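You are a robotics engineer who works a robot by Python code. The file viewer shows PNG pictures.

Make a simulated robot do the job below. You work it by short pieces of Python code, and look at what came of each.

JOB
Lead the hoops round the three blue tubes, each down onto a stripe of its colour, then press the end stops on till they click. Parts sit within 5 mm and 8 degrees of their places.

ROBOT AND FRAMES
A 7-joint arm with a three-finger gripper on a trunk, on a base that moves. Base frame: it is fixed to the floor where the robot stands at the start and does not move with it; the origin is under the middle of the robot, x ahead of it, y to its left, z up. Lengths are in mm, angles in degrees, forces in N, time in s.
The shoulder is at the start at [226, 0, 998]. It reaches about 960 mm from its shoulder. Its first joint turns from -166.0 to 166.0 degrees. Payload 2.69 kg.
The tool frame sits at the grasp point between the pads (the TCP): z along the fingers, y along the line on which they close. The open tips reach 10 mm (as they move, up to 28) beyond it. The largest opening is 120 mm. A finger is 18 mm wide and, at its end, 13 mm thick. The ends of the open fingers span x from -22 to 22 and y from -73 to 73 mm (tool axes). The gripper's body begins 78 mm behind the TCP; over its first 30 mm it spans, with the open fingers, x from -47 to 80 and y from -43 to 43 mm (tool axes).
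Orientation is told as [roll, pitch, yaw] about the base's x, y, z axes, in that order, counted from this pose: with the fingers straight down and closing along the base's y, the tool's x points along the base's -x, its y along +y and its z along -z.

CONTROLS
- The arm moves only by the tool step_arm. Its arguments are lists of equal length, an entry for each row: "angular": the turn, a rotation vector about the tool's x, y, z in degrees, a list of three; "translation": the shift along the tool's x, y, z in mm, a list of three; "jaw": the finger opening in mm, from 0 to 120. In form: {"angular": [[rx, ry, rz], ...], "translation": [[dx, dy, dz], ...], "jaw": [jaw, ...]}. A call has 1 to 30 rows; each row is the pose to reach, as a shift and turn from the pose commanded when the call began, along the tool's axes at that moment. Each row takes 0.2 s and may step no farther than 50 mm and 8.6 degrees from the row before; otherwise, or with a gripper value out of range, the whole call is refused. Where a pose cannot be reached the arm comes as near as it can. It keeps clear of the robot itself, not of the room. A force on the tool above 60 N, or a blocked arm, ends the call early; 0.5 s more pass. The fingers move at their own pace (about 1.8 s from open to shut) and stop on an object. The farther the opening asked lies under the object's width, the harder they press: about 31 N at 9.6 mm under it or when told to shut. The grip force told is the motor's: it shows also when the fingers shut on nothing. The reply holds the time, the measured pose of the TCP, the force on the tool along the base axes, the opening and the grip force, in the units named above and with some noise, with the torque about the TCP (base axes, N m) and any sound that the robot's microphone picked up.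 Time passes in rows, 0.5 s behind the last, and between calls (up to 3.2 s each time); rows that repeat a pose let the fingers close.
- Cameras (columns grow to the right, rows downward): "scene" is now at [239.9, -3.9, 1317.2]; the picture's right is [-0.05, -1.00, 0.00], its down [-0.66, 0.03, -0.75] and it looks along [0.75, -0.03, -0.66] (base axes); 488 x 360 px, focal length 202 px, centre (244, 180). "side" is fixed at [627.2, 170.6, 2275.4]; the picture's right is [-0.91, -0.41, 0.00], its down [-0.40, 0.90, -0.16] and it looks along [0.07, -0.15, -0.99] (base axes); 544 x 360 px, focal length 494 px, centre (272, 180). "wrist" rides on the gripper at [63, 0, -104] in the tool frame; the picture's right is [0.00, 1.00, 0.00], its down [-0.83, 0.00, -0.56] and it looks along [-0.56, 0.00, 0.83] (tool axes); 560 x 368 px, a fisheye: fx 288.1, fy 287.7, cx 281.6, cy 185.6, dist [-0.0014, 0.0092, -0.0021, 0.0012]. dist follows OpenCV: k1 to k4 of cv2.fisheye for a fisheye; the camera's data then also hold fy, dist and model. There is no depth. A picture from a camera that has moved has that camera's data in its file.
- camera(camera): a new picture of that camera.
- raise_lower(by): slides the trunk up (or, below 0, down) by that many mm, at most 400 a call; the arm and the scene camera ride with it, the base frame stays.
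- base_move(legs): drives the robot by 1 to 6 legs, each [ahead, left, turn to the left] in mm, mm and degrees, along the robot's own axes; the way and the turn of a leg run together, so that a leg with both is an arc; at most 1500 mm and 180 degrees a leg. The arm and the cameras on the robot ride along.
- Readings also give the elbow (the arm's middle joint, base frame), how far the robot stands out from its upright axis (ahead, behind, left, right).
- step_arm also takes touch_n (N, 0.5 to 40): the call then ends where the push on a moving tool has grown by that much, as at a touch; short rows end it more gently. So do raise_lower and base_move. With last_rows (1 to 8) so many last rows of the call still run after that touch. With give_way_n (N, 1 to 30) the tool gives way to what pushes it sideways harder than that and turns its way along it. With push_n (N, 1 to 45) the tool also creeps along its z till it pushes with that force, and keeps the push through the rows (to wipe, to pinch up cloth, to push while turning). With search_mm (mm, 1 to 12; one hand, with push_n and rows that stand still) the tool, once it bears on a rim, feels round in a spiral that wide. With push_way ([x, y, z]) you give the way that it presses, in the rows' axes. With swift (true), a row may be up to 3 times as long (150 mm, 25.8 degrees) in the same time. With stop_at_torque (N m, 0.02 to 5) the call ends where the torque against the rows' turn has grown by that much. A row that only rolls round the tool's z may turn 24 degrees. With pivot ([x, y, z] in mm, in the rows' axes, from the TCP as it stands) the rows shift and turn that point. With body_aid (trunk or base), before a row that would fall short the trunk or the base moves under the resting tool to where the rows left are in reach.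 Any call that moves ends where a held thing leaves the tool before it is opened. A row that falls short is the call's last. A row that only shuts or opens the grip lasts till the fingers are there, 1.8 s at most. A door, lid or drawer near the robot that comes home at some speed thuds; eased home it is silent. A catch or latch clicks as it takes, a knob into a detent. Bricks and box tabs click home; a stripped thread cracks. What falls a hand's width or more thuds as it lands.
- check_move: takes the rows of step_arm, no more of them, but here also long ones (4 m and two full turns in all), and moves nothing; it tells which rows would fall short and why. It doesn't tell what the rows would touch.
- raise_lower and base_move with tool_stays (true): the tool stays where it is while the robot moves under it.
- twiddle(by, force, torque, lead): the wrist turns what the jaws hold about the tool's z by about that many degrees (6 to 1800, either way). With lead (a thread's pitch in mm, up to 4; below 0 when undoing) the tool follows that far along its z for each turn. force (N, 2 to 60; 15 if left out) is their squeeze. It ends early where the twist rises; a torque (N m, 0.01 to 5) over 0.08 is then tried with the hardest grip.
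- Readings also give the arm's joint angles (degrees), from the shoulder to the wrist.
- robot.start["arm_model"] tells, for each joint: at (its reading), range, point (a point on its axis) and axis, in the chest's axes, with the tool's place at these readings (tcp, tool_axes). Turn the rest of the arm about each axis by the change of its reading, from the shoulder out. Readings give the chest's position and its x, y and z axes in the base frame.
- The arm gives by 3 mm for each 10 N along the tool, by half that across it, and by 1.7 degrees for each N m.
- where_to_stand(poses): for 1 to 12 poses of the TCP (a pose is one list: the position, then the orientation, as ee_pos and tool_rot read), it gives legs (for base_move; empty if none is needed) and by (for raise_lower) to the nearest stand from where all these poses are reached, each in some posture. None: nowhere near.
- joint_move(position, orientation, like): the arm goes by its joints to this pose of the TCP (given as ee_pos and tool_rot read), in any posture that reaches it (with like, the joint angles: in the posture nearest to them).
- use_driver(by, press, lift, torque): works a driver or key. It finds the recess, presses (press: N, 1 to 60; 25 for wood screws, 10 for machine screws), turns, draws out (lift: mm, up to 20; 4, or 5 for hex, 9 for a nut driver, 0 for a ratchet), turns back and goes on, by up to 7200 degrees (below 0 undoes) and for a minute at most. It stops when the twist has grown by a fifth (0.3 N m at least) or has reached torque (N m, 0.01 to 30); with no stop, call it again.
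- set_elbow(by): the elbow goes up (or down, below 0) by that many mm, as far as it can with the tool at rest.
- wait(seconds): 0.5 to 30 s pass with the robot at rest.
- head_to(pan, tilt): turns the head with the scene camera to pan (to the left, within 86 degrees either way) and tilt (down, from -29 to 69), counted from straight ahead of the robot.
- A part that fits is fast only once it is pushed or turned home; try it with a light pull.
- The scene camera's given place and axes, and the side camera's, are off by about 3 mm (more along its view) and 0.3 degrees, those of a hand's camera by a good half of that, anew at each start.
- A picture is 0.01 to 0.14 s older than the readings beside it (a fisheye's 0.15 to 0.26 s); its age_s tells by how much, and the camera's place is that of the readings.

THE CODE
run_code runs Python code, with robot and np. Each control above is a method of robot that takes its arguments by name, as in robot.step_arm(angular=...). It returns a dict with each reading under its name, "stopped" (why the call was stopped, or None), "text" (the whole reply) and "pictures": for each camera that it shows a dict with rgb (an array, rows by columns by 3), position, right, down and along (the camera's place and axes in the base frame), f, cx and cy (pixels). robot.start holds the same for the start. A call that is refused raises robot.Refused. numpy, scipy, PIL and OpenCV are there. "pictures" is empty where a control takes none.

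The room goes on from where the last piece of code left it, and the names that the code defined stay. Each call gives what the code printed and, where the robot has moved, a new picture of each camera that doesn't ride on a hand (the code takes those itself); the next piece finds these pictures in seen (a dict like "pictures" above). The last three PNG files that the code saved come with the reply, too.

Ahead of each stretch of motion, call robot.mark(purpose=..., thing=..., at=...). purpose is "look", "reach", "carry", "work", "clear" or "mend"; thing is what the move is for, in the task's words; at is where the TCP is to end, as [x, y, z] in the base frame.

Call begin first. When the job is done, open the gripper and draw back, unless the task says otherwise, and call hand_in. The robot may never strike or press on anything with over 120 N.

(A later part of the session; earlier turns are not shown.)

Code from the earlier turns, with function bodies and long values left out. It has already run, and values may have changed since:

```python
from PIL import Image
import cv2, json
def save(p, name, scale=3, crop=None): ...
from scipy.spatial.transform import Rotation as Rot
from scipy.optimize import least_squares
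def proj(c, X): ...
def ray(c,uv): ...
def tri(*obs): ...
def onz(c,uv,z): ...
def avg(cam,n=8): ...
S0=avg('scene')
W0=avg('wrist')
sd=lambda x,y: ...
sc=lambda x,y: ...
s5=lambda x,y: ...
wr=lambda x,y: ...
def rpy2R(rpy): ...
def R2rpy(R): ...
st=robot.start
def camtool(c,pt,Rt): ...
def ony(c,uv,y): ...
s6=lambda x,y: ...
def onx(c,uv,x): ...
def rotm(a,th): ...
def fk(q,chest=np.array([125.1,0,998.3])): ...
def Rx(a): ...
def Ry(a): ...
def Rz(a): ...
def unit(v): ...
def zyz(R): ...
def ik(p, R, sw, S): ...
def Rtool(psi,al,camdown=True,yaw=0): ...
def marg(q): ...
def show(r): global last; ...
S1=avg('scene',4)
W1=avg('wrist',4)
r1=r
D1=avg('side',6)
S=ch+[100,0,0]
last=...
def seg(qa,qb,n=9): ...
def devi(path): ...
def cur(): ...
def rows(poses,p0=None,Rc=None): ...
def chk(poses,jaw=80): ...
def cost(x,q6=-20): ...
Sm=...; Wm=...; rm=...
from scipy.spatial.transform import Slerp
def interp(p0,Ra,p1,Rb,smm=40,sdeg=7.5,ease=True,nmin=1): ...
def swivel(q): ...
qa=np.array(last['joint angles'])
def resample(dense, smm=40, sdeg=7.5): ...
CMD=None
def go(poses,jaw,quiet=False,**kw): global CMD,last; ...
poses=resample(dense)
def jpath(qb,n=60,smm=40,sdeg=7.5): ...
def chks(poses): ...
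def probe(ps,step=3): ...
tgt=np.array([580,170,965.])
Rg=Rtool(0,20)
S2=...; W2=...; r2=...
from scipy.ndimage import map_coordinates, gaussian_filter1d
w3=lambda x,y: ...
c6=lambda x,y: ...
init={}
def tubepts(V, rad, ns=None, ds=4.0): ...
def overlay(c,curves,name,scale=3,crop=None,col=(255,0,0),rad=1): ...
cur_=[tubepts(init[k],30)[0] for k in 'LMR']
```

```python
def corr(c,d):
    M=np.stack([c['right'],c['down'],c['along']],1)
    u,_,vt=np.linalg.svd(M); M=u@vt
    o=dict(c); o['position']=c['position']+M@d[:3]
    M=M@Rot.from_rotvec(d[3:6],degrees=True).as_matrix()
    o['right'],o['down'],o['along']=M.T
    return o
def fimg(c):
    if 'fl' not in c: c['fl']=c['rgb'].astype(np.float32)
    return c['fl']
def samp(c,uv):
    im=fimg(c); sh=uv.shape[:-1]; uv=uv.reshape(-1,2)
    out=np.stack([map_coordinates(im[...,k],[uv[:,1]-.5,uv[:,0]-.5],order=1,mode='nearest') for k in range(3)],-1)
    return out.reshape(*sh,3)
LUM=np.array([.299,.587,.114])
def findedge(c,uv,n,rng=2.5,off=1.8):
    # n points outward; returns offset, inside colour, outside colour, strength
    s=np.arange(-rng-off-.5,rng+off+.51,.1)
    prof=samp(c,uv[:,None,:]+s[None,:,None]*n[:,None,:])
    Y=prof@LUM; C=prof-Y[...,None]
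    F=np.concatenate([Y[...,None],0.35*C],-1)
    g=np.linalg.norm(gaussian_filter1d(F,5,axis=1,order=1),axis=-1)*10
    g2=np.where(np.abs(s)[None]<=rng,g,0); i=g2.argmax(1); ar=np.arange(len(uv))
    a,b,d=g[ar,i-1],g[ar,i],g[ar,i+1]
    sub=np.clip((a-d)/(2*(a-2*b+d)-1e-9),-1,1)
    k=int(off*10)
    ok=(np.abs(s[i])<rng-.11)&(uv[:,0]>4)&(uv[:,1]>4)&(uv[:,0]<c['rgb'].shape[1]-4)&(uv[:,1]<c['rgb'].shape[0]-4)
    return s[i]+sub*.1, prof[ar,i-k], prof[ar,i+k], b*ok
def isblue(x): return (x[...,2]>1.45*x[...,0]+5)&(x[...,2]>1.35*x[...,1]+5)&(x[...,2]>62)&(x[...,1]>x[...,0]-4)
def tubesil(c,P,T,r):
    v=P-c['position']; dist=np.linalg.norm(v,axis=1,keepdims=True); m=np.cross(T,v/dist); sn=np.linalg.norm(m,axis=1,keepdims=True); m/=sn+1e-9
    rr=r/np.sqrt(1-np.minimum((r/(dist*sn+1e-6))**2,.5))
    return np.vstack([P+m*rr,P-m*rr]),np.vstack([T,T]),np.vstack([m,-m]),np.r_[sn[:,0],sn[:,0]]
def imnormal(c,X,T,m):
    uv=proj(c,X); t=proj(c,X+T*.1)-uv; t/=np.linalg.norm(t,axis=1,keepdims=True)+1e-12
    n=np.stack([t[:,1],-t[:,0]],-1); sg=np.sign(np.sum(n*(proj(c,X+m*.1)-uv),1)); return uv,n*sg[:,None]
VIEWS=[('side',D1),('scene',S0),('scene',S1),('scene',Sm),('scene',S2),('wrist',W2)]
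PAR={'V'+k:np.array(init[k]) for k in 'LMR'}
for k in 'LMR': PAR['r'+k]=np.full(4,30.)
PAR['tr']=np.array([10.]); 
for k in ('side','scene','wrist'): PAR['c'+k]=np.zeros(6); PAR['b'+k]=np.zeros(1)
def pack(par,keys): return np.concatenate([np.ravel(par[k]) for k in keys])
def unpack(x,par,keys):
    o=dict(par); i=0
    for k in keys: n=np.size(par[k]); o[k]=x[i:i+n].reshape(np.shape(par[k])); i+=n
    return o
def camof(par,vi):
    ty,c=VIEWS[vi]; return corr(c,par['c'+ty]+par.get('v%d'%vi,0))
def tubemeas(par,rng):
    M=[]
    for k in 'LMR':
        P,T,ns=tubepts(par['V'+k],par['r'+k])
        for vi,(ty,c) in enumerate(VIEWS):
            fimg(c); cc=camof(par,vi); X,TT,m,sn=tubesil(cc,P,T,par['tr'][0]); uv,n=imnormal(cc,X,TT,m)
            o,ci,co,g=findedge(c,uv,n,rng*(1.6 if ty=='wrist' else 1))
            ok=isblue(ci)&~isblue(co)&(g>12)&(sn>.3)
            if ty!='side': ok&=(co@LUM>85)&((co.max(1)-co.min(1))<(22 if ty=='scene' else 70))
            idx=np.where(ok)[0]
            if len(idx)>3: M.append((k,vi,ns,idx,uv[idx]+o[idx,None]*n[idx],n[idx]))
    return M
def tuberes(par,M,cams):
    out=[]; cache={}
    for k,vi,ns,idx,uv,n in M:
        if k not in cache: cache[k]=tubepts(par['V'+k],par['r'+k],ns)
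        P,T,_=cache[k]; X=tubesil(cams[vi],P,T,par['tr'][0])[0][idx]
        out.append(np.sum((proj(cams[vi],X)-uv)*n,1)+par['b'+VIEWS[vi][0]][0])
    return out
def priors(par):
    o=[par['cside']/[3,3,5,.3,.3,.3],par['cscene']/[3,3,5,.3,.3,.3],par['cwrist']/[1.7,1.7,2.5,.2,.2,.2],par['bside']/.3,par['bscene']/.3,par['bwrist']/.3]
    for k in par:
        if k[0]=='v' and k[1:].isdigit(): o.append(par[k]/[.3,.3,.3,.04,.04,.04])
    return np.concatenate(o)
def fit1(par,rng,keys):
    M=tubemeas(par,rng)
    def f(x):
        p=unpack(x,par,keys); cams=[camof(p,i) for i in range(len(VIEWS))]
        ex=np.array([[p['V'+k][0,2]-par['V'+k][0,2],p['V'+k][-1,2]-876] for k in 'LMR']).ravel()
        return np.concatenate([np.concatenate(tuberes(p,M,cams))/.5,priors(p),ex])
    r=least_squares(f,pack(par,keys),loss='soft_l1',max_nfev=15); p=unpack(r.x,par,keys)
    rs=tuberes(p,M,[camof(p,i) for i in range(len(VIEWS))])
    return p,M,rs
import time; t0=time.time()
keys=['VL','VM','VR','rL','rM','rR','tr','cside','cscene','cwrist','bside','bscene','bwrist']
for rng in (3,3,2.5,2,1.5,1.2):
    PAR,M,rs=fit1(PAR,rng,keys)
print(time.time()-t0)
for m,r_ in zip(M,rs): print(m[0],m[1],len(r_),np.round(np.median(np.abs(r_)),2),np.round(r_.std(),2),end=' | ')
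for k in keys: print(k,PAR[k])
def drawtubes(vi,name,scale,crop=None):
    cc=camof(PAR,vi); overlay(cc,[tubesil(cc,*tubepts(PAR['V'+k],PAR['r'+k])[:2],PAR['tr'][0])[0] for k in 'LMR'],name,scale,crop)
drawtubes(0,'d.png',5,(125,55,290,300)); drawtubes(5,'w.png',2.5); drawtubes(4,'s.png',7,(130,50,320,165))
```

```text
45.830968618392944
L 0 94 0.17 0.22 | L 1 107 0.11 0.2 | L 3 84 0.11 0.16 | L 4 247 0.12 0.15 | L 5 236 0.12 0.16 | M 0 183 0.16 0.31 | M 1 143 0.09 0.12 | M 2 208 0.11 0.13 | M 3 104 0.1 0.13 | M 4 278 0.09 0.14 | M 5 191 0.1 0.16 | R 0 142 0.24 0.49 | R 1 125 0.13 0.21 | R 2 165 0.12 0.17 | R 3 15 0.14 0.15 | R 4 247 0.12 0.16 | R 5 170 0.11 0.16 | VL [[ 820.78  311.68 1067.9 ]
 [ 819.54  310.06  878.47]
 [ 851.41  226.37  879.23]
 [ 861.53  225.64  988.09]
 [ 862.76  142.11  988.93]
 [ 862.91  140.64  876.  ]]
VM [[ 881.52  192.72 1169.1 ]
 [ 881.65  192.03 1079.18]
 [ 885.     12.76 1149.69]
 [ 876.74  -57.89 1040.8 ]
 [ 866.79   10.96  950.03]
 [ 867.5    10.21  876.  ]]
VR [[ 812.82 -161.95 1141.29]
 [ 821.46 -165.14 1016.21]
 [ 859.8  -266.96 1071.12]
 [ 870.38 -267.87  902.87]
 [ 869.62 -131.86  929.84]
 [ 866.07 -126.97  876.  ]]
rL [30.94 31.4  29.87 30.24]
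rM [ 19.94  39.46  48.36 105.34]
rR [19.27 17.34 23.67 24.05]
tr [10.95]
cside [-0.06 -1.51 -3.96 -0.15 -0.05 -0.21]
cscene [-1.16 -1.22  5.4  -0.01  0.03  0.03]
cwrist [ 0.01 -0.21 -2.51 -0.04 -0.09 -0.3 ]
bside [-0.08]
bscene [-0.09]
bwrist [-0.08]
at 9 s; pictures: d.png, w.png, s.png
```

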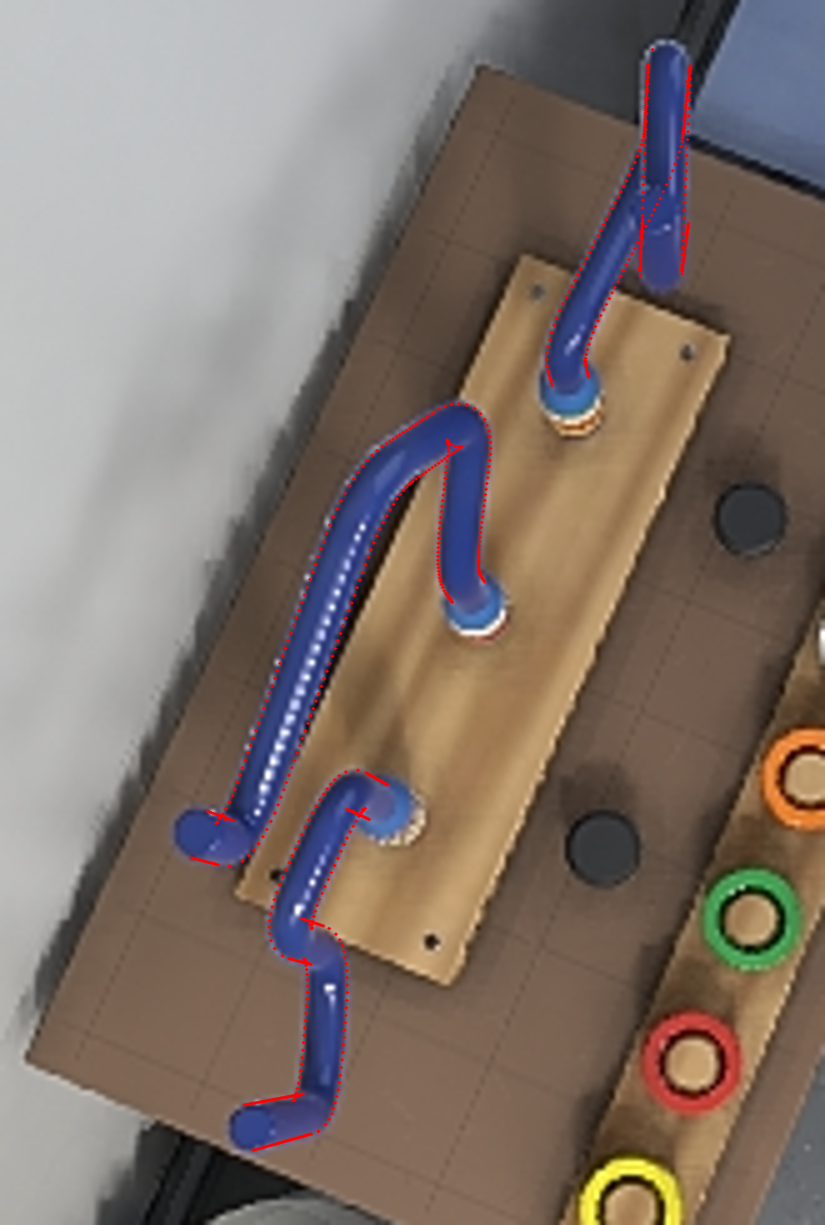

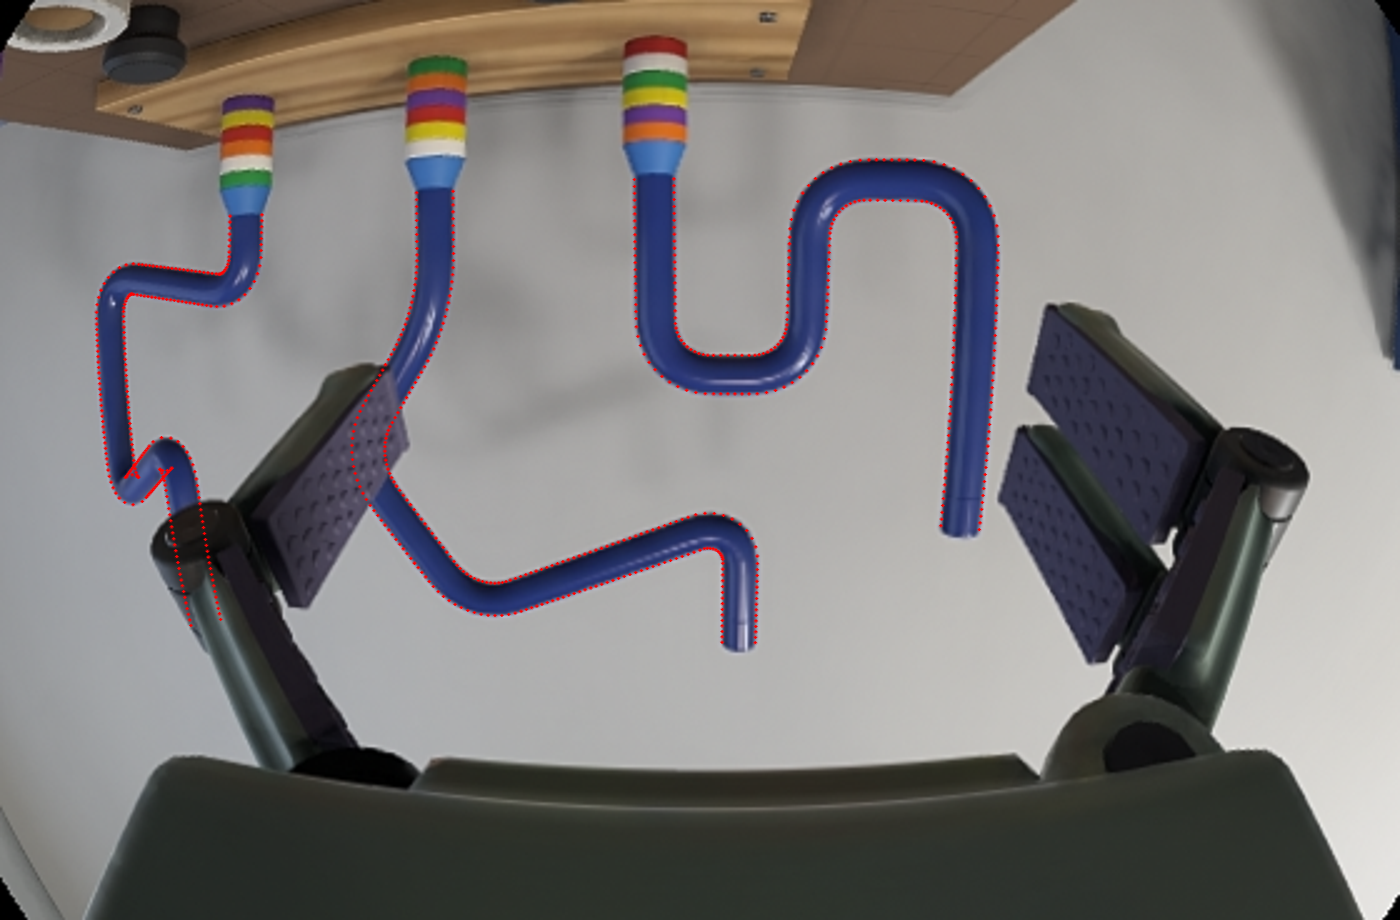

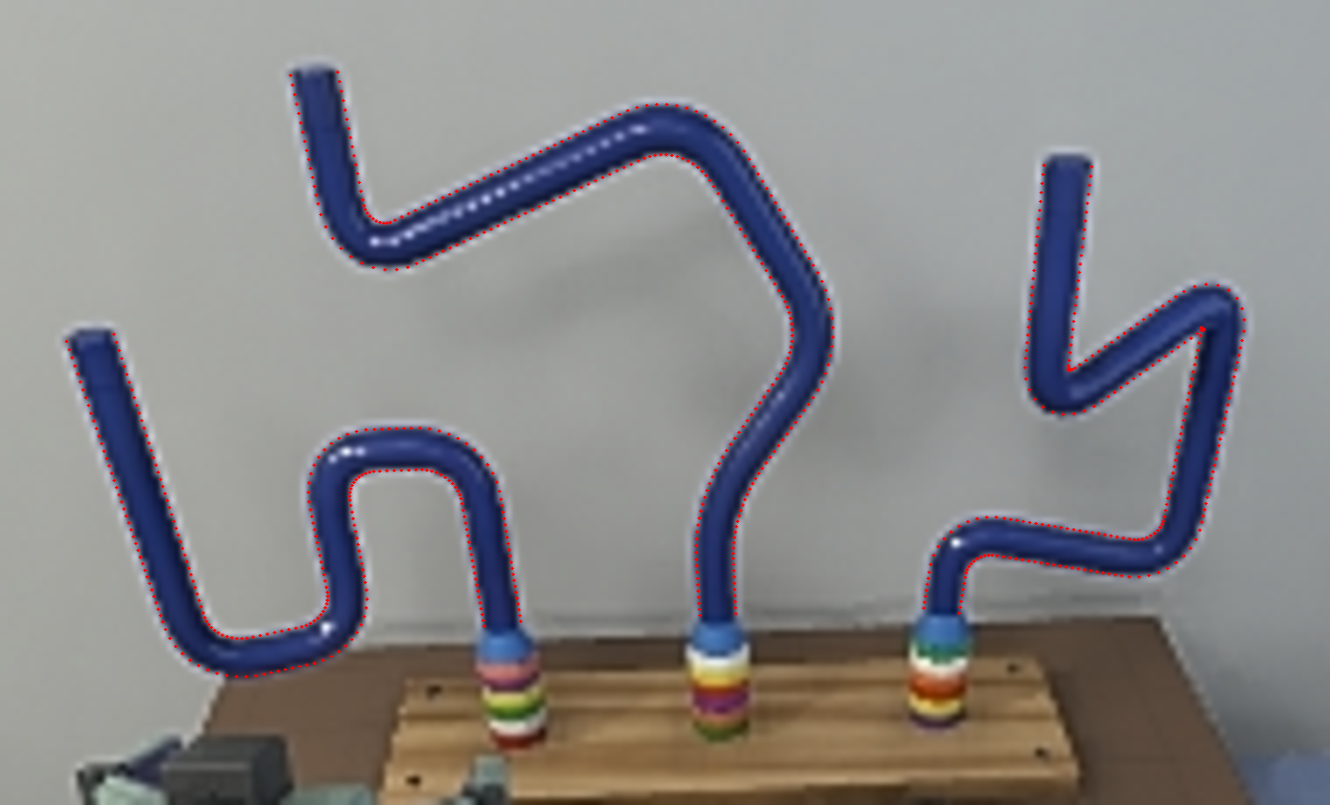

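```python
tubepts_arc=tubepts
def tubepts(V,cut,ns=None,ds=4.):
    V=np.asarray(V,float); P=[];T=[];cnt=[]; a=V[0]; ii=0
    for i in range(1,len(V)):
        d=unit(V[i]-V[i-1])
        b=V[i]-d*cut[i-1] if i<len(V)-1 else V[i]
        n=ns[ii] if ns else max(1,int(round(np.linalg.norm(b-a)/ds))); ii+=1; cnt.append(n)
        u=((np.arange(n)+.5)/n)[:,None]; P.append(a+(b-a)*u); T.append(np.tile(d,(n,1)))
        if i<len(V)-1:
            e=unit(V[i+1]-V[i]); a=V[i]+e*cut[i-1]
            n=ns[ii] if ns else max(1,int(round(1.8*cut[i-1]/ds))); ii+=1; cnt.append(n)
            u=((np.arange(n)+.5)/n)[:,None]
            P.append((1-u)**2*b+2*u*(1-u)*V[i]+u**2*a); t=(1-u)*d+u*e; T.append(t/np.linalg.norm(t,axis=1,keepdims=True))
    return np.vstack(P),np.vstack(T),cnt
PARarc=PAR; PAR=dict(PAR)
for k in 'LMR': PAR['r'+k]=np.full(4,36.)
PAR['VR']=PAR['VR'].copy(); PAR['VR'][0,:2]=[819,-165]; PAR['VR'][-1,:2]=[870,-128]
for rng in (2,1.5,1.2):
    PAR,M,rs=fit1(PAR,rng,keys)
for m,r_ in zip(M,rs): print(m[0],m[1],len(r_),np.round(np.median(np.abs(r_)),2),np.round(r_.std(),2),end=' | ')
for k in keys: print(k,PAR[k])
drawtubes(0,'d.png',10,(220,55,290,150)); drawtubes(5,'w.png',8,(20,20,130,240)); drawtubes(4,'s.png',14,(250,60,320,165))
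```

```text
L 0 106 0.17 0.24 | L 1 108 0.11 0.17 | L 3 91 0.1 0.13 | L 4 257 0.11 0.14 | L 5 244 0.1 0.14 | M 0 187 0.16 0.36 | M 1 142 0.1 0.13 | M 2 215 0.09 0.12 | M 3 102 0.09 0.13 | M 4 284 0.09 0.13 | M 5 193 0.1 0.14 | R 0 159 0.41 0.54 | R 1 128 0.11 0.19 | R 2 170 0.12 0.17 | R 3 14 0.13 0.15 | R 4 262 0.11 0.17 | R 5 181 0.1 0.18 | VL [[ 822.12  311.47 1067.9 ]
 [ 820.31  310.34  879.11]
 [ 852.29  226.1   879.17]
 [ 862.36  226.01  988.77]
 [ 863.24  141.81  988.76]
 [ 863.09  140.91  876.  ]]
VM [[ 883.07  192.02 1169.09]
 [ 882.31  191.91 1079.03]
 [ 885.33   12.24 1149.28]
 [ 877.28  -58.21 1039.92]
 [ 866.77   11.19  949.88]
 [ 867.93   10.55  876.  ]]
VR [[ 821.91 -164.39 1141.29]
 [ 819.73 -164.51 1015.54]
 [ 861.06 -267.43 1070.14]
 [ 870.5  -267.22  901.22]
 [ 869.54 -130.32  929.75]
 [ 866.96 -126.97  876.  ]]
rL [35.77 35.88 35.35 34.76]
rM [36.98 36.08 36.85 37.18]
rR [36.6  36.38 35.87 33.89]
tr [10.98]
cside [-0.17  0.14 -4.85 -0.08 -0.05 -0.07]
cscene [-0.31 -1.22  6.81  0.   -0.09  0.2 ]
cwrist [-0.2  -0.21 -1.77 -0.03 -0.11 -0.12]
bside [-0.08]
bscene [-0.1]
bwrist [-0.11]
at 9 s; pictures: d.png, w.png, s.png
```

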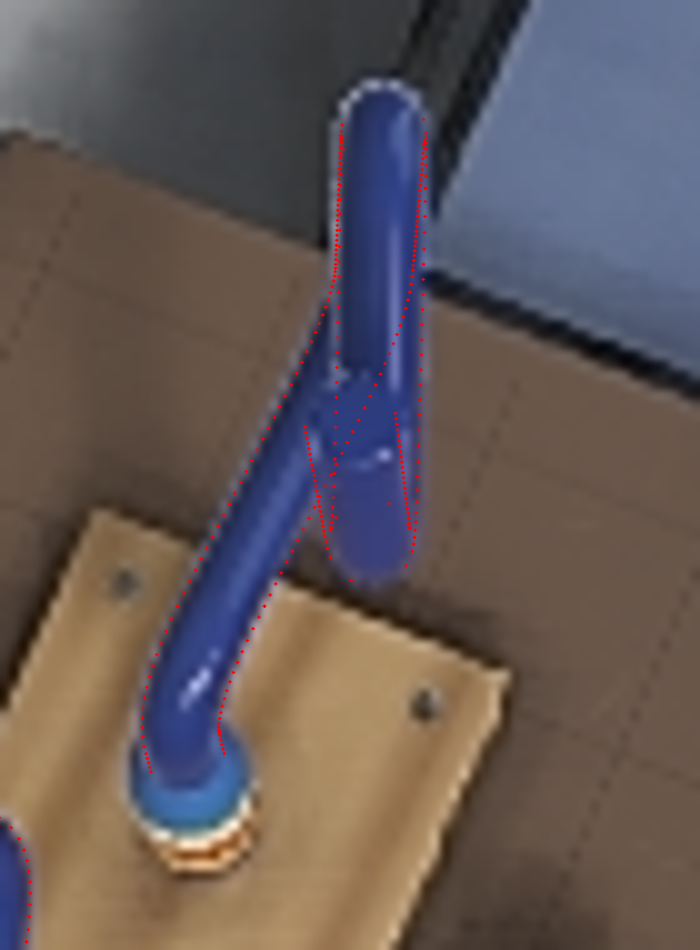

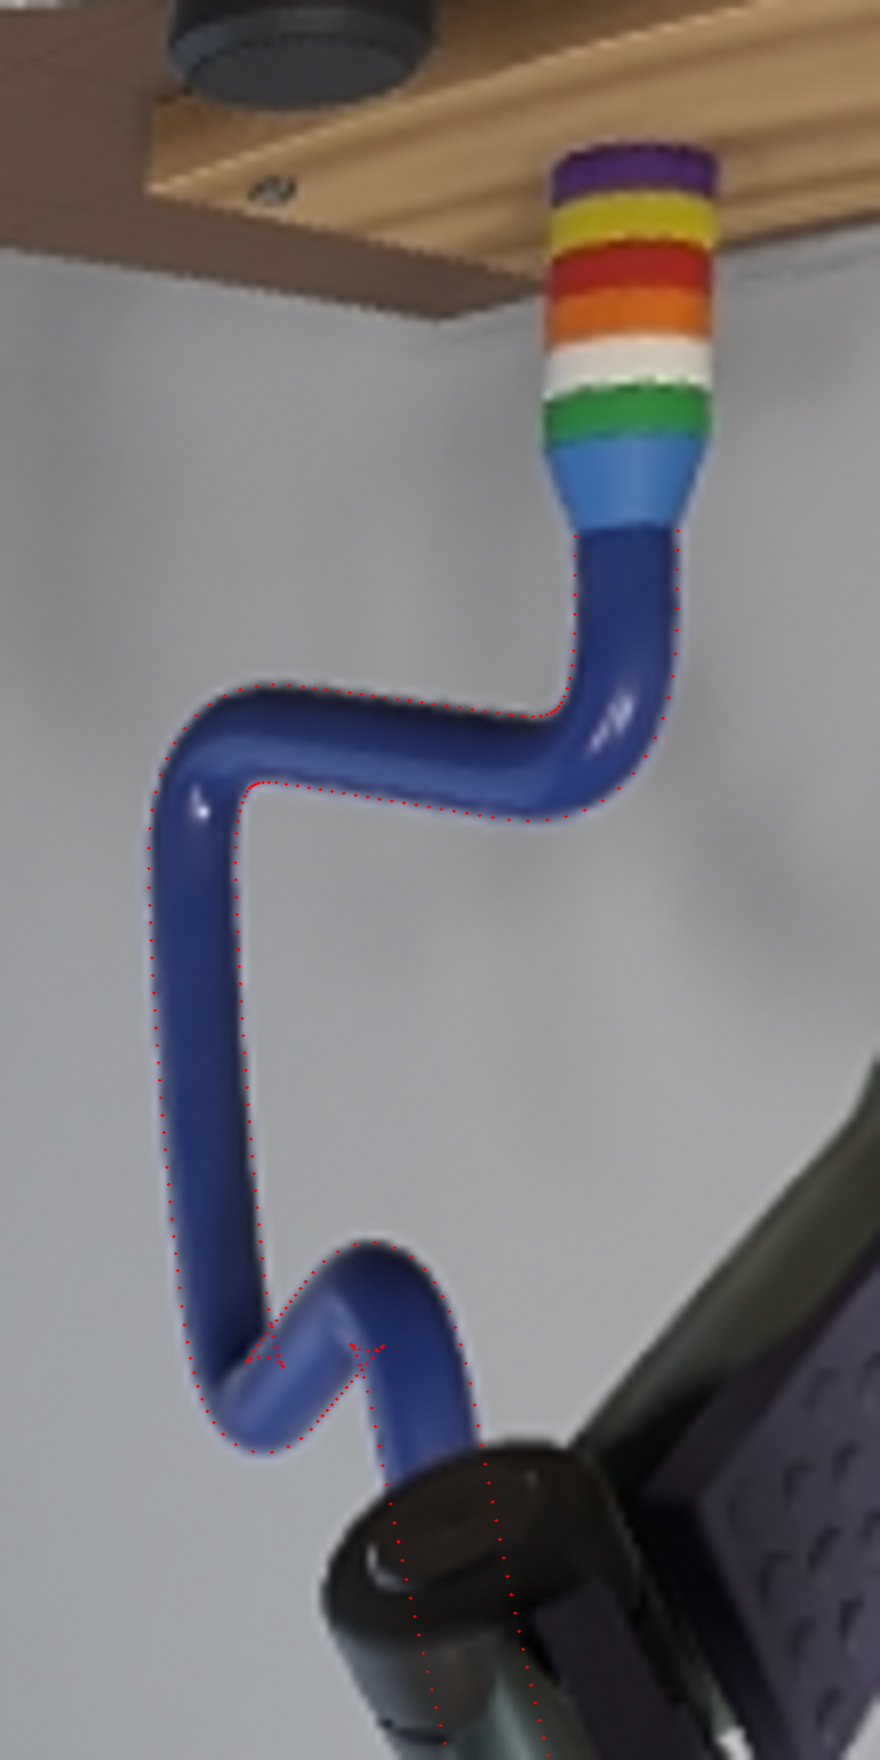

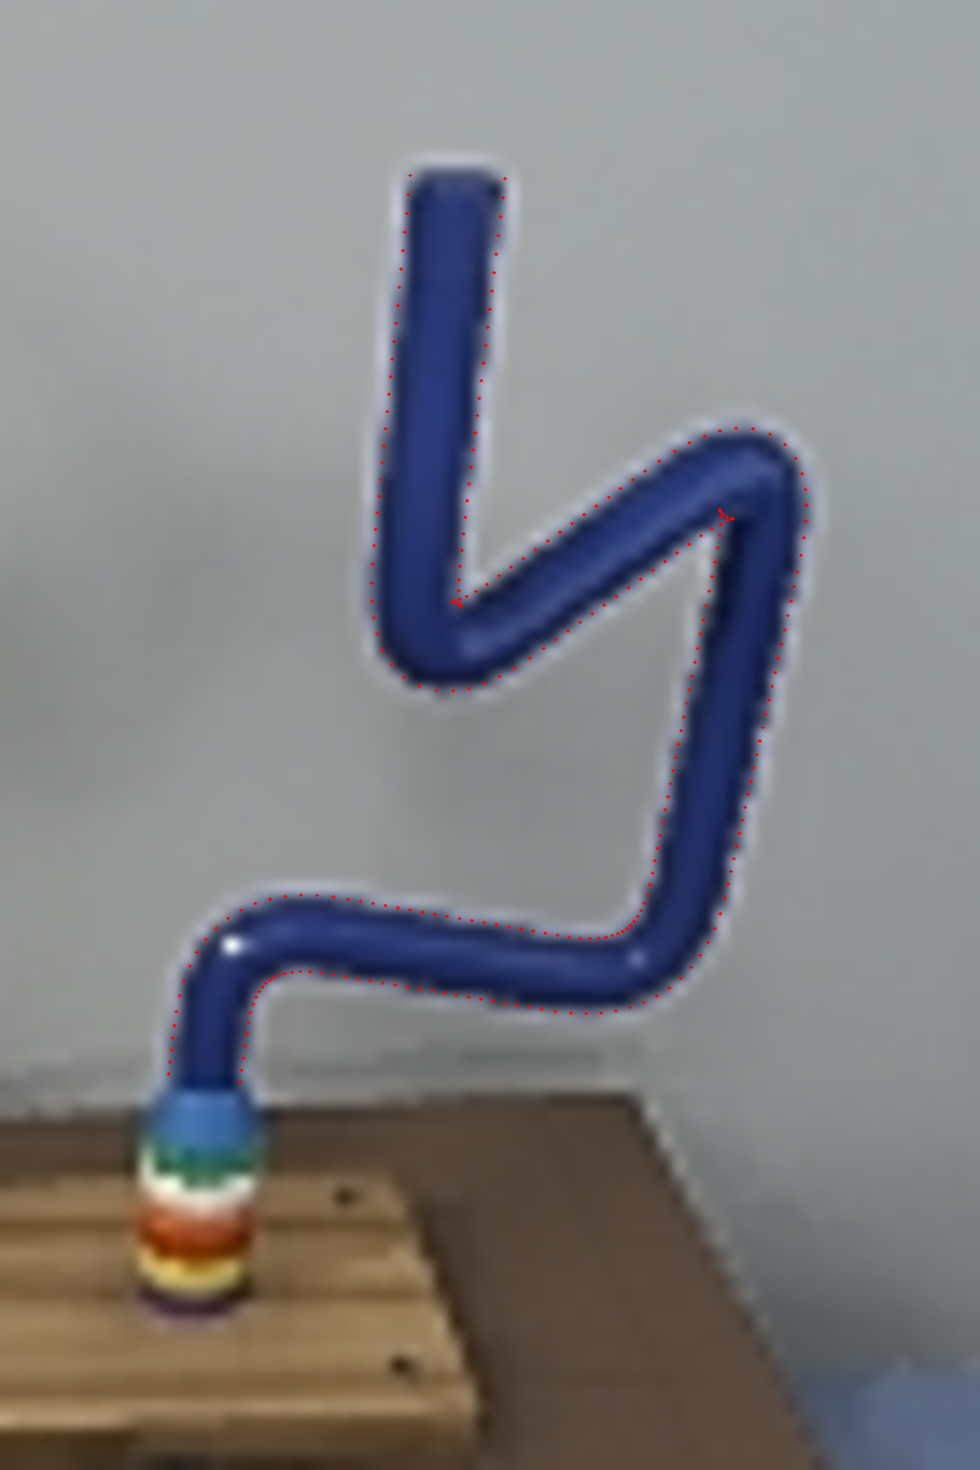

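```python
def ctool(c,r): return camtool(c,np.array(r['ee_pos']),rpy2R(r['tool_rot']))
for c,r_ in ((W0,st),(W1,r1),(Wm,rm),(W2,r2)):
    t=ctool(c,r_); print(t['position'],t['right'],t['down'],t['along'])
WT=dict(W0); WT['position']=np.array([63,0,-104.]); WT['right']=np.array([0,1.,0]); a_=np.radians(33.85); WT['down']=np.array([-np.cos(a_),0,-np.sin(a_)]); WT['along']=np.array([-np.sin(a_),0,np.cos(a_)])
uvp=np.array([(385+x/9,110+y/9) for x,y in [(300,110),(235,415),(812,600),(665,968),(200,545),(128,812),(595,1135),(452,1397)]]+[(50+x/9,135+y/9) for x,y in [(958,103),(1025,392),(520,655),(655,975)]])
def padpts(zt,zb,y=59.9,dy=0,dz=0):
    return np.array([(22,y+dy,zt),(4,y+dy,zt),(22,y+dy,zb),(4,y+dy,zb),(-4,y+dy,zt),(-22,y+dy,zt),(-4,y+dy,zb),(-22,y+dy,zb),(9,-y+dy,zt+dz),(-9,-y+dy,zt+dz),(9,-y+dy,zb+dz),(-9,-y+dy,zb+dz)],float)
r=least_squares(lambda x:np.r_[(proj(corr(WT,x[:6]),padpts(x[6],x[7]))-uvp).ravel()/.5,x[:6]/[1.7,1.7,2.5,.2,.2,.2],(x[6]-10)/.5],np.r_[np.zeros(6),10,-38]); print(r.x,r.fun*.5)
r=least_squares(lambda x:np.r_[(proj(corr(WT,x[:6]),padpts(x[6],x[7],59.9,x[8],x[9]))-uvp).ravel()/.5,x[:6]/[1.7,1.7,2.5,.2,.2,.2],(x[6]-10)/3],np.r_[np.zeros(6),10,-38,0,0]); print(r.x,r.fun*.5)
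```

```text
[  62.7     1.01 -103.1 ] [ 0.  1. -0.] [-0.83  0.   -0.56] [-0.56  0.    0.83]
[  63.7    -0.09 -102.7 ] [ 0.  1. -0.] [-0.83  0.   -0.56] [-0.56  0.    0.83]
[  63.25   -0.31 -104.85] [ 0.  1. -0.] [-0.83  0.   -0.56] [-0.56  0.    0.83]
[  62.67    0.49 -103.81] [0. 1. 0.] [-0.83  0.   -0.56] [-0.56  0.    0.83]
[ -2.38   0.89   1.09   0.5    0.3   -0.14  10.01 -36.86] [ 0.89 -1.57  0.33 -0.25 -0.04 -1.72 -1.15  1.14  0.66 -0.22  0.65 -0.07 -0.92 -0.59 -1.01  2.8  -0.78 -1.09 -0.8  -0.21  0.55 -0.81  1.85  2.18 -0.7   0.26
  0.22  1.25  0.75 -0.34  0.01]
[  0.     0.86   1.15   0.5    0.35  -0.16  10.12 -36.75   2.51  -0.09] [ 0.92 -1.52  0.33 -0.23 -0.01 -1.7  -1.14  1.12  0.65 -0.21  0.63 -0.08 -0.91 -0.63 -1.01  2.75 -0.75 -1.13 -0.8  -0.22  0.56 -0.8   1.84  2.23  0.    0.25
  0.23  1.26  0.87 -0.41  0.02]
at 9 s; pictures: none, as the robot has not moved
```

```python
COL=['yellow','red','green','orange','white','purple']
CRGB=dict(yellow=(215,205,35),red=(185,42,45),green=(45,135,62),orange=(200,95,35),white=(205,205,200),purple=(100,45,150))
def ringsil(c,ctr,R,rho,th,side):
    # outline of a torus: side=+1 outer, -1 inner
    e=np.stack([np.cos(th),np.sin(th),0*th],-1); T=np.stack([-np.sin(th),np.cos(th),0*th],-1)
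    P=np.asarray(ctr)+R*e; v=P-c['position']; m=np.cross(T,v); m/=np.linalg.norm(m,axis=1,keepdims=True)
    m*=np.sign(np.sum(m*e,1))[:,None]*side
    return P+rho*m,T,m
def linesil(c,xy,R,zs):
    d=np.asarray(xy)-c['position'][:2]; D=np.linalg.norm(d); u=d/D; w=np.array([-u[1],u[0]]); s=min(R/D,.99); out=[]
    for sg in (1,-1):
        m=-u*s+sg*w*np.sqrt(1-s*s); out.append((np.c_[np.tile(xy+R*m,(len(zs),1)),zs],np.tile([0,0,1.],(len(zs),1)),np.tile(np.r_[m,0],(len(zs),1))))
    return [np.vstack(x) for x in zip(*out)]
TH=np.linspace(0,2*np.pi,48,endpoint=False)
def stackfeat(par,c,i,n=3):
    Ro,Ri,zb,t,rho,rp,zp=par['H']; xy=par['P'][i]
    zt=zb+n*t
    a=ringsil(c,np.r_[xy,zt-rho],Ro-rho,rho,TH,1); b=ringsil(c,np.r_[xy,zb+rho],Ro-rho,rho,TH,1)
    l=linesil(c,xy,Ro,zb+t*np.array([.5,min(1.5,n-.4),n-.5]))
    d=ringsil(c,np.r_[xy,zt-rho],Ri+rho,rho,TH,-1); p=ringsil(c,np.r_[xy,zp],rp,0,TH,1)
    X,T,m=[np.vstack(x) for x in zip(a,b,l,d,p)]
    kind=np.r_[np.zeros(48),np.ones(48),np.full(6,2),np.full(48,3),np.full(48,4)]
    vis=np.r_[a[2][:,2]>0.1,b[2][:,2]<-0.1,np.ones(6,bool),d[2][:,2]>0.3,p[2][:,2]>0.2]
    return X,T,m,kind,vis
def colmatch(x,name):
    ref=np.array([CRGB[k] for k in COL]+[(165,125,80),(110,85,70),(130,155,135),(70,60,90)],float)
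    ref/=np.linalg.norm(ref,axis=1,keepdims=True); xn=x/(np.linalg.norm(x,axis=-1,keepdims=True)+1e-6)
    return (xn@ref.T).argmax(-1)==COL.index(name)
STV={}  # view index -> {stack index: hoops on it}
def stackmeas(par,rng):
    M=[]
    for vi,d in STV.items():
        ty,c=VIEWS[vi]; fimg(c); cc=camof(par,vi)
        for i,nh in d.items():
            X,T,m,kind,vis=stackfeat(par,cc,i,nh); uv,n=imnormal(cc,X,T,m)
            o,ci,co,g=findedge(c,uv,n,rng*(1.6 if ty=='wrist' else 1),1.5 if ty=='wrist' else 1.2)
            ok=vis&(g>7)&np.where(kind<3,colmatch(ci,COL[i])&~colmatch(co,COL[i]),(ty=='wrist')&np.where(kind==3,colmatch(ci,COL[i]),(ci-co)@LUM>25))
            idx=np.where(ok)[0]
            if len(idx)>3: M.append((i,nh,vi,idx,uv[idx]+o[idx,None]*n[idx],n[idx]))
    return M
def stackres(par,M,cams):
    return [np.sum((proj(cams[vi],stackfeat(par,cams[vi],i,nh)[0][idx])-uv)*n,1) for i,nh,vi,idx,uv,n in M]
VIEWS+= [('wrist',W0),('wrist',W1)]
STV={0:{i:3 for i in range(6)},1:{0:3,2:3,3:3},2:{1:3,2:3,3:3,4:3},3:{i:3 for i in range(6)},4:{5:3},6:{0:3,1:3,2:3,5:3},7:{0:3,1:3,2:3,3:3}}
PAR['H']=np.array([30,20,786,11,2,16,812.]); PAR['P']=np.array([[641,293],[643,202],[645,111],[647,20],[649,-71],[651,-162.]])
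for k in 'LMR':
    V=PAR['V'+k].copy(); V[0,:2]=V[1,:2]; V[-1,:2]=V[-2,:2]; PAR['V'+k]=V; PAR['r'+k]=np.full(4,36.)
PAR['tr']=np.array([11.]); PAR['pad']=np.array([10,-37.])
TUBEV=[0,1,2,3,4,5]
def tubemeas(par,rng):
    M=[]
    for k in 'LMR':
        P,T,ns=tubepts(par['V'+k],par['r'+k],ds=6)
        for vi in TUBEV:
            ty,c=VIEWS[vi]
            fimg(c); cc=camof(par,vi); X,TT,m,sn=tubesil(cc,P,T,par['tr'][0]); uv,n=imnormal(cc,X,TT,m)
            o,ci,co,g=findedge(c,uv,n,rng*(1.6 if ty=='wrist' else 1))
            ok=isblue(ci)&~isblue(co)&(g>12)&(sn>.3)&((X-cc['position'])@cc['along']>20)
            if ty!='side': ok&=(co@LUM>85)&((co.max(1)-co.min(1))<(22 if ty=='scene' else 40))
            idx=np.where(ok)[0]
            if len(idx)>3: M.append((k,vi,ns,idx,uv[idx]+o[idx,None]*n[idx],n[idx]))
    return M
def fitall(par,rng,keys,nfev=10,rs_=None):
    M=tubemeas(par,rng); N=stackmeas(par,rs_ or rng)
    def f(x):
        p=unpack(x,par,keys); cams=[camof(p,i) for i in range(len(VIEWS))]
        ex=[np.r_[p['V'+k][0,2]-par['V'+k][0,2],p['V'+k][-1,2]-876,(p['V'+k][0,:2]-p['V'+k][1,:2])*30,(p['V'+k][-1,:2]-p['V'+k][-2,:2])*30] for k in 'LMR']
        pad=np.r_[(proj(corr(WT,p['cwrist']),padpts(*p['pad']))-uvp).ravel()/1.,(p['pad'][0]-10)/.5]
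        rob=np.concatenate([np.concatenate(tuberes(p,M,cams))/.3,np.concatenate(stackres(p,N,cams))/.5])
        rob=np.sign(rob)*np.sqrt(2*(np.sqrt(1+rob**2)-1))*.6
        return np.concatenate([rob,priors(p),*ex,pad,[(p['H'][4]-2)/.5]])
    r=least_squares(f,pack(par,keys),max_nfev=nfev); p=unpack(r.x,par,keys)
    cams=[camof(p,i) for i in range(len(VIEWS))]
    global SIG; SIG=unpack(np.sqrt(np.diag(np.linalg.pinv(r.jac.T@r.jac))),par,keys)
    return p,M,tuberes(p,M,cams),N,stackres(p,N,cams)
keys=['VL','VM','VR','H','P','pad','cside','cscene','cwrist','bside','bscene','bwrist']
t0=time.time()
for rng in (3,2,1.3):
    PAR,M,rs,N,rn=fitall(PAR,rng,keys,6)
print(time.time()-t0)
for m,r_ in zip(M,rs): print(m[0],m[1],len(r_),np.round(np.median(np.abs(r_)),2),end=' | ')
print()
for m,r_ in zip(N,rn): print(m[0],m[2],len(r_),np.round(np.median(np.abs(r_)),2),end=' | ')
for k in keys: print(k,PAR[k],SIG[k].max().round(2))
def drawstacks(vi,name,scale,crop=None):
    cc=camof(PAR,vi); cs=[]
    for i,nh in STV[vi].items():
        X,T,m,kind,vis=stackfeat(PAR,cc,i,nh); cs.append(X[vis])
    overlay(cc,cs,name,scale,crop,(0,255,255))
drawstacks(6,'w.png',7,(160,145,380,220)); drawstacks(7,'w2.png',7,(140,230,360,290)); drawstacks(3,'s.png',9,(140,165,300,205))
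```

```text
99.7150366306305
L 0 68 0.13 | L 1 71 0.12 | L 3 61 0.09 | L 4 171 0.1 | L 5 165 0.1 | M 0 125 0.19 | M 1 98 0.09 | M 2 146 0.1 | M 3 72 0.09 | M 4 191 0.09 | M 5 130 0.11 | R 0 110 0.32 | R 1 88 0.12 | R 2 116 0.12 | R 3 10 0.11 | R 4 178 0.12 | R 5 125 0.1 | 
0 0 7 0.72 | 1 0 6 0.25 | 3 0 10 0.24 | 4 0 30 0.33 | 0 1 37 0.19 | 2 1 32 0.13 | 3 1 29 0.28 | 1 2 30 0.37 | 2 2 21 0.22 | 3 2 32 0.29 | 4 2 43 0.19 | 0 3 32 0.4 | 1 3 25 0.27 | 2 3 22 0.23 | 3 3 37 0.26 | 4 3 49 0.13 | 5 3 5 0.6 | 5 4 5 0.59 | 0 6 77 0.15 | 1 6 76 0.17 | 2 6 74 0.17 | 5 6 34 0.11 | 0 7 83 0.12 | 1 7 73 0.16 | 2 7 77 0.16 | 3 7 76 0.2 | VL [[ 822.35  310.31 1067.9 ]
 [ 822.35  310.31  881.03]
 [ 854.06  225.52  881.13]
 [ 864.29  225.54  991.18]
 [ 866.07  140.52  990.95]
 [ 866.07  140.52  876.  ]] 1.0
VM [[ 884.24  190.95 1169.09]
 [ 884.24  190.94 1081.69]
 [ 887.52   10.74 1151.65]
 [ 879.67  -59.47 1042.13]
 [ 870.17    9.65  951.02]
 [ 870.17    9.65  876.  ]] 1.0
VR [[ 822.54 -166.39 1141.29]
 [ 822.54 -166.39 1017.19]
 [ 863.99 -270.29 1071.45]
 [ 874.46 -269.95  902.03]
 [ 872.65 -130.76  931.26]
 [ 872.65 -130.76  876.  ]] 1.09
H [ 29.03  20.44 788.45  10.33   1.77  14.3  814.62] 0.83
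P [[ 643.47  292.8 ]
 [ 645.77  201.92]
 [ 647.83  110.86]
 [ 649.13   19.82]
 [ 654.21  -70.67]
 [ 654.9  -161.12]] 1.2
pad [  8.6  -38.46] 0.42
cside [ 0.55 -1.65 -0.82 -0.03 -0.2  -0.17] 3.17
cscene [ 1.17 -3.52  4.26 -0.03 -0.11  0.24] 0.98
cwrist [-1.6   0.46 -0.56 -0.17 -0.04  0.02] 0.33
bside [-0.13] 0.04
bscene [-0.1] 0.02
bwrist [-0.1] 0.03
at 9 s; pictures: w.png, w2.png, s.png
```

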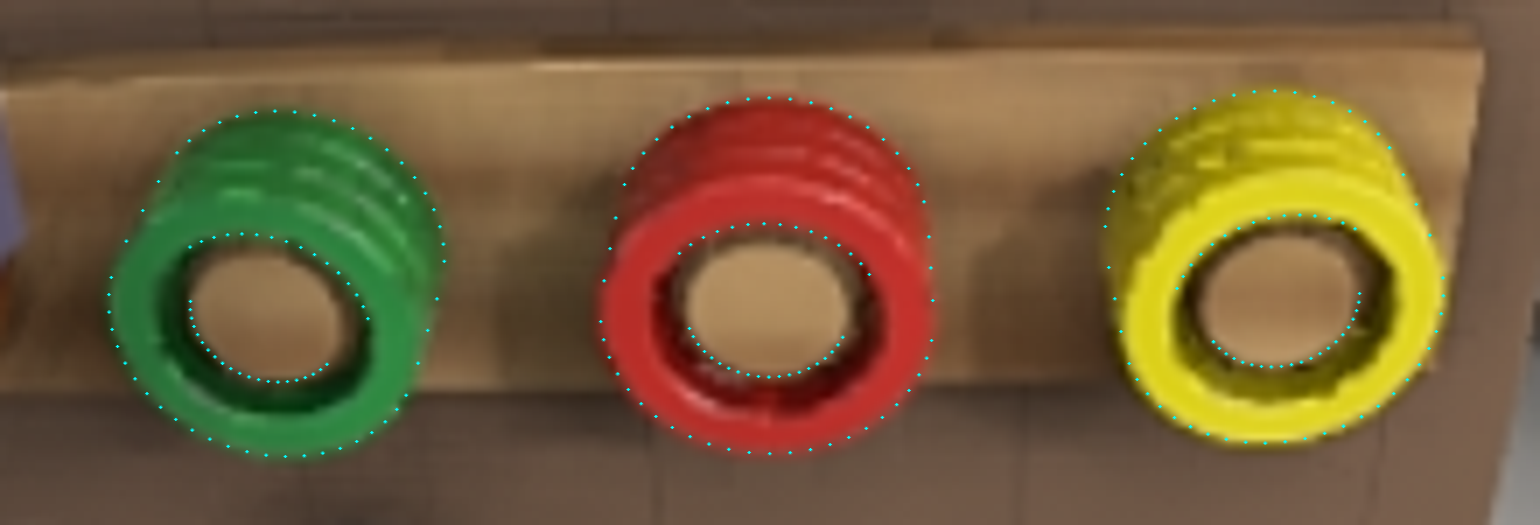

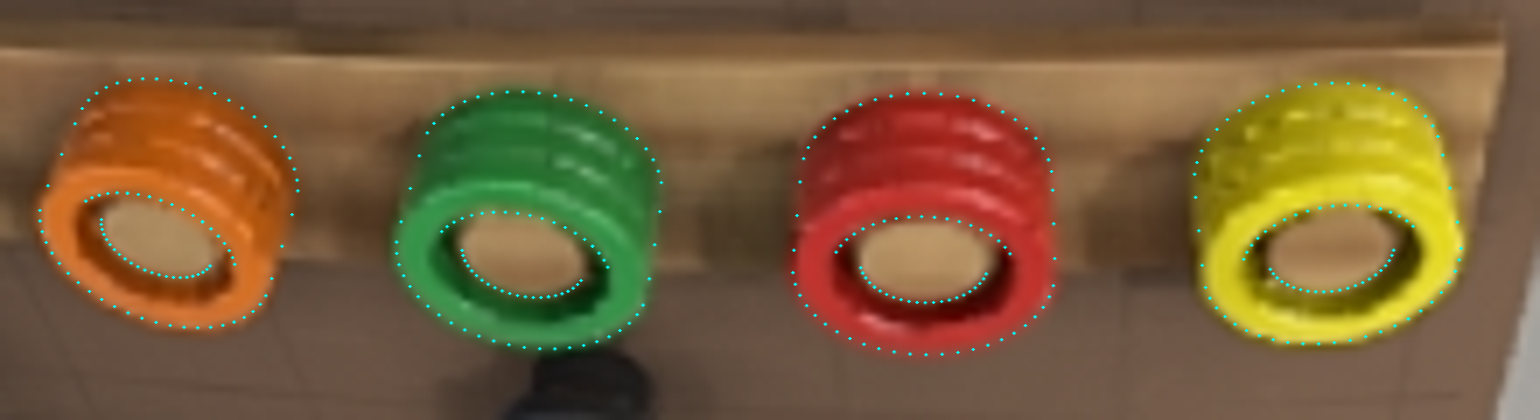

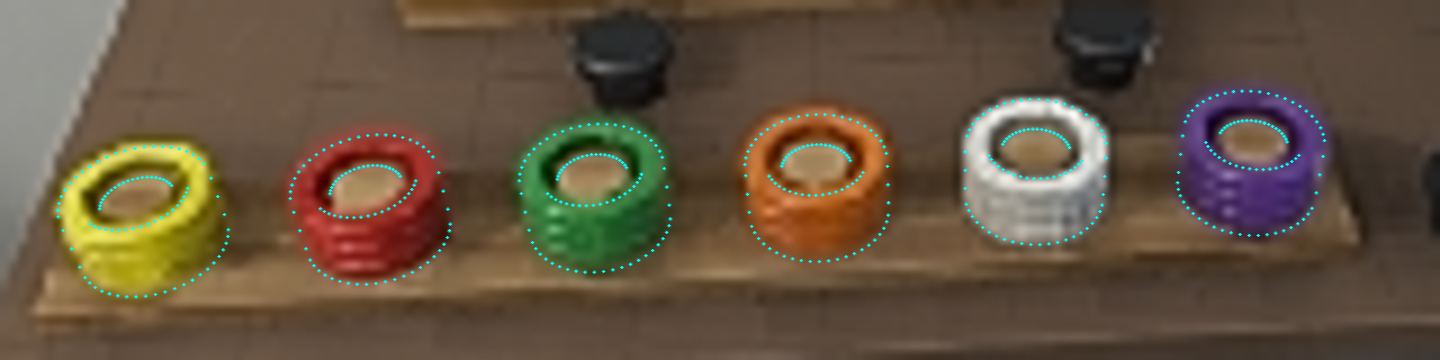

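```python
ZTIP=26.
def grasp_pose(ctr,al,phi,yaw=0,xs=6.5,e=8.):
    R=Rz(yaw)@Rx(phi)@Rtool(0,al)
    h=np.array([xs+29*np.cos(np.radians(al))*np.sin(np.radians(phi)),0,ZTIP-e])
    return np.asarray(ctr)-R@h,R
def smooth_line(p0,Ra,p1,Rb,smm=30,sdeg=7):
    d=np.linalg.norm(p1-p0); a=np.degrees(Rot.from_matrix(Ra.T@Rb).magnitude())
    n=int(np.ceil(max(d/smm,a/sdeg)*1.5)); n=max(n,2); u=np.linspace(0,1,n+1)[1:]; u=u*u*(3-2*u)
    sl=Slerp([0,1],Rot.from_matrix([Ra,Rb])); return [(p0+(p1-p0)*t,sl(t).as_matrix()) for t in u]
ctr=np.r_[PAR['P'][1],PAR['H'][2]+2.5*PAR['H'][3]]
pg,Rg=grasp_pose(ctr,20,0); pre=pg-Rg[:,2]*42
CMD=(tgt,Rtool(0,20))
poses=smooth_line(*CMD,pre,Rg); print(pg,pre,len(poses),chks(poses+[(pg,Rg)]))
robot.mark(purpose='reach',thing='red hoop',at=pg.tolist())
r=go(poses,np.linspace(110,74,len(poses))); print(r['text'],swivel(last['joint angles']))
W3=avg('wrist',4); r3=r; save(W3,'w.png',3); D3=avg('side',3); save(D3,'d.png',6,(230,220,380,340))
```

```text
[631.08 201.92 826.53] [591.61 201.92 840.89] 7 every row is in reach
t 10.7 pos [590.4, 201.5, 839.9] rot [0.4, -70.1, -0.5] F [0.4, 0.3, 0.3] M [0.03, 0.02, 0.0] gap 74.4 gf 0.0 
   q [33.9, 64.2, -92.3, 131.3, -3.3, -99.8, 77.5] elb [367.1, -150.3, 838.3] stop None
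time: 10.7
ee_pos: [590.4, 201.5, 839.9]
tool_rot: [0.4, -70.1, -0.5]
contact_force: [0.4, 0.3, 0.3]
moment: [0.03, 0.02, 0.0]
finger_gap: 74.4
gripper_force: 0.0
joint angles: [33.9, 64.2, -92.3, 131.3, -3.3, -99.8, 77.5]
elbow: [367.1, -150.3, 838.3]
joints allow a turn about the tool's z of: [140.0, -310.0]
trunk travel left (down, up): [-575.0, 38.0]
robot x, y, heading: [-149.6, 2.9, -0.3]
stands out: [768.0, 306.0, 306.0, 306.0]
chest position: [-19.8, 0.6, 997.7]
chest axes: [[1.0, 0.0, -0.0001], [0.0, 1.0, 0.0], [0.0001, 0.0, 1.0]]
head pan, tilt: [-2.6, 41.4] 66.99607091665291
at 11 s; pictures: scene, side, w.png, d.png
```

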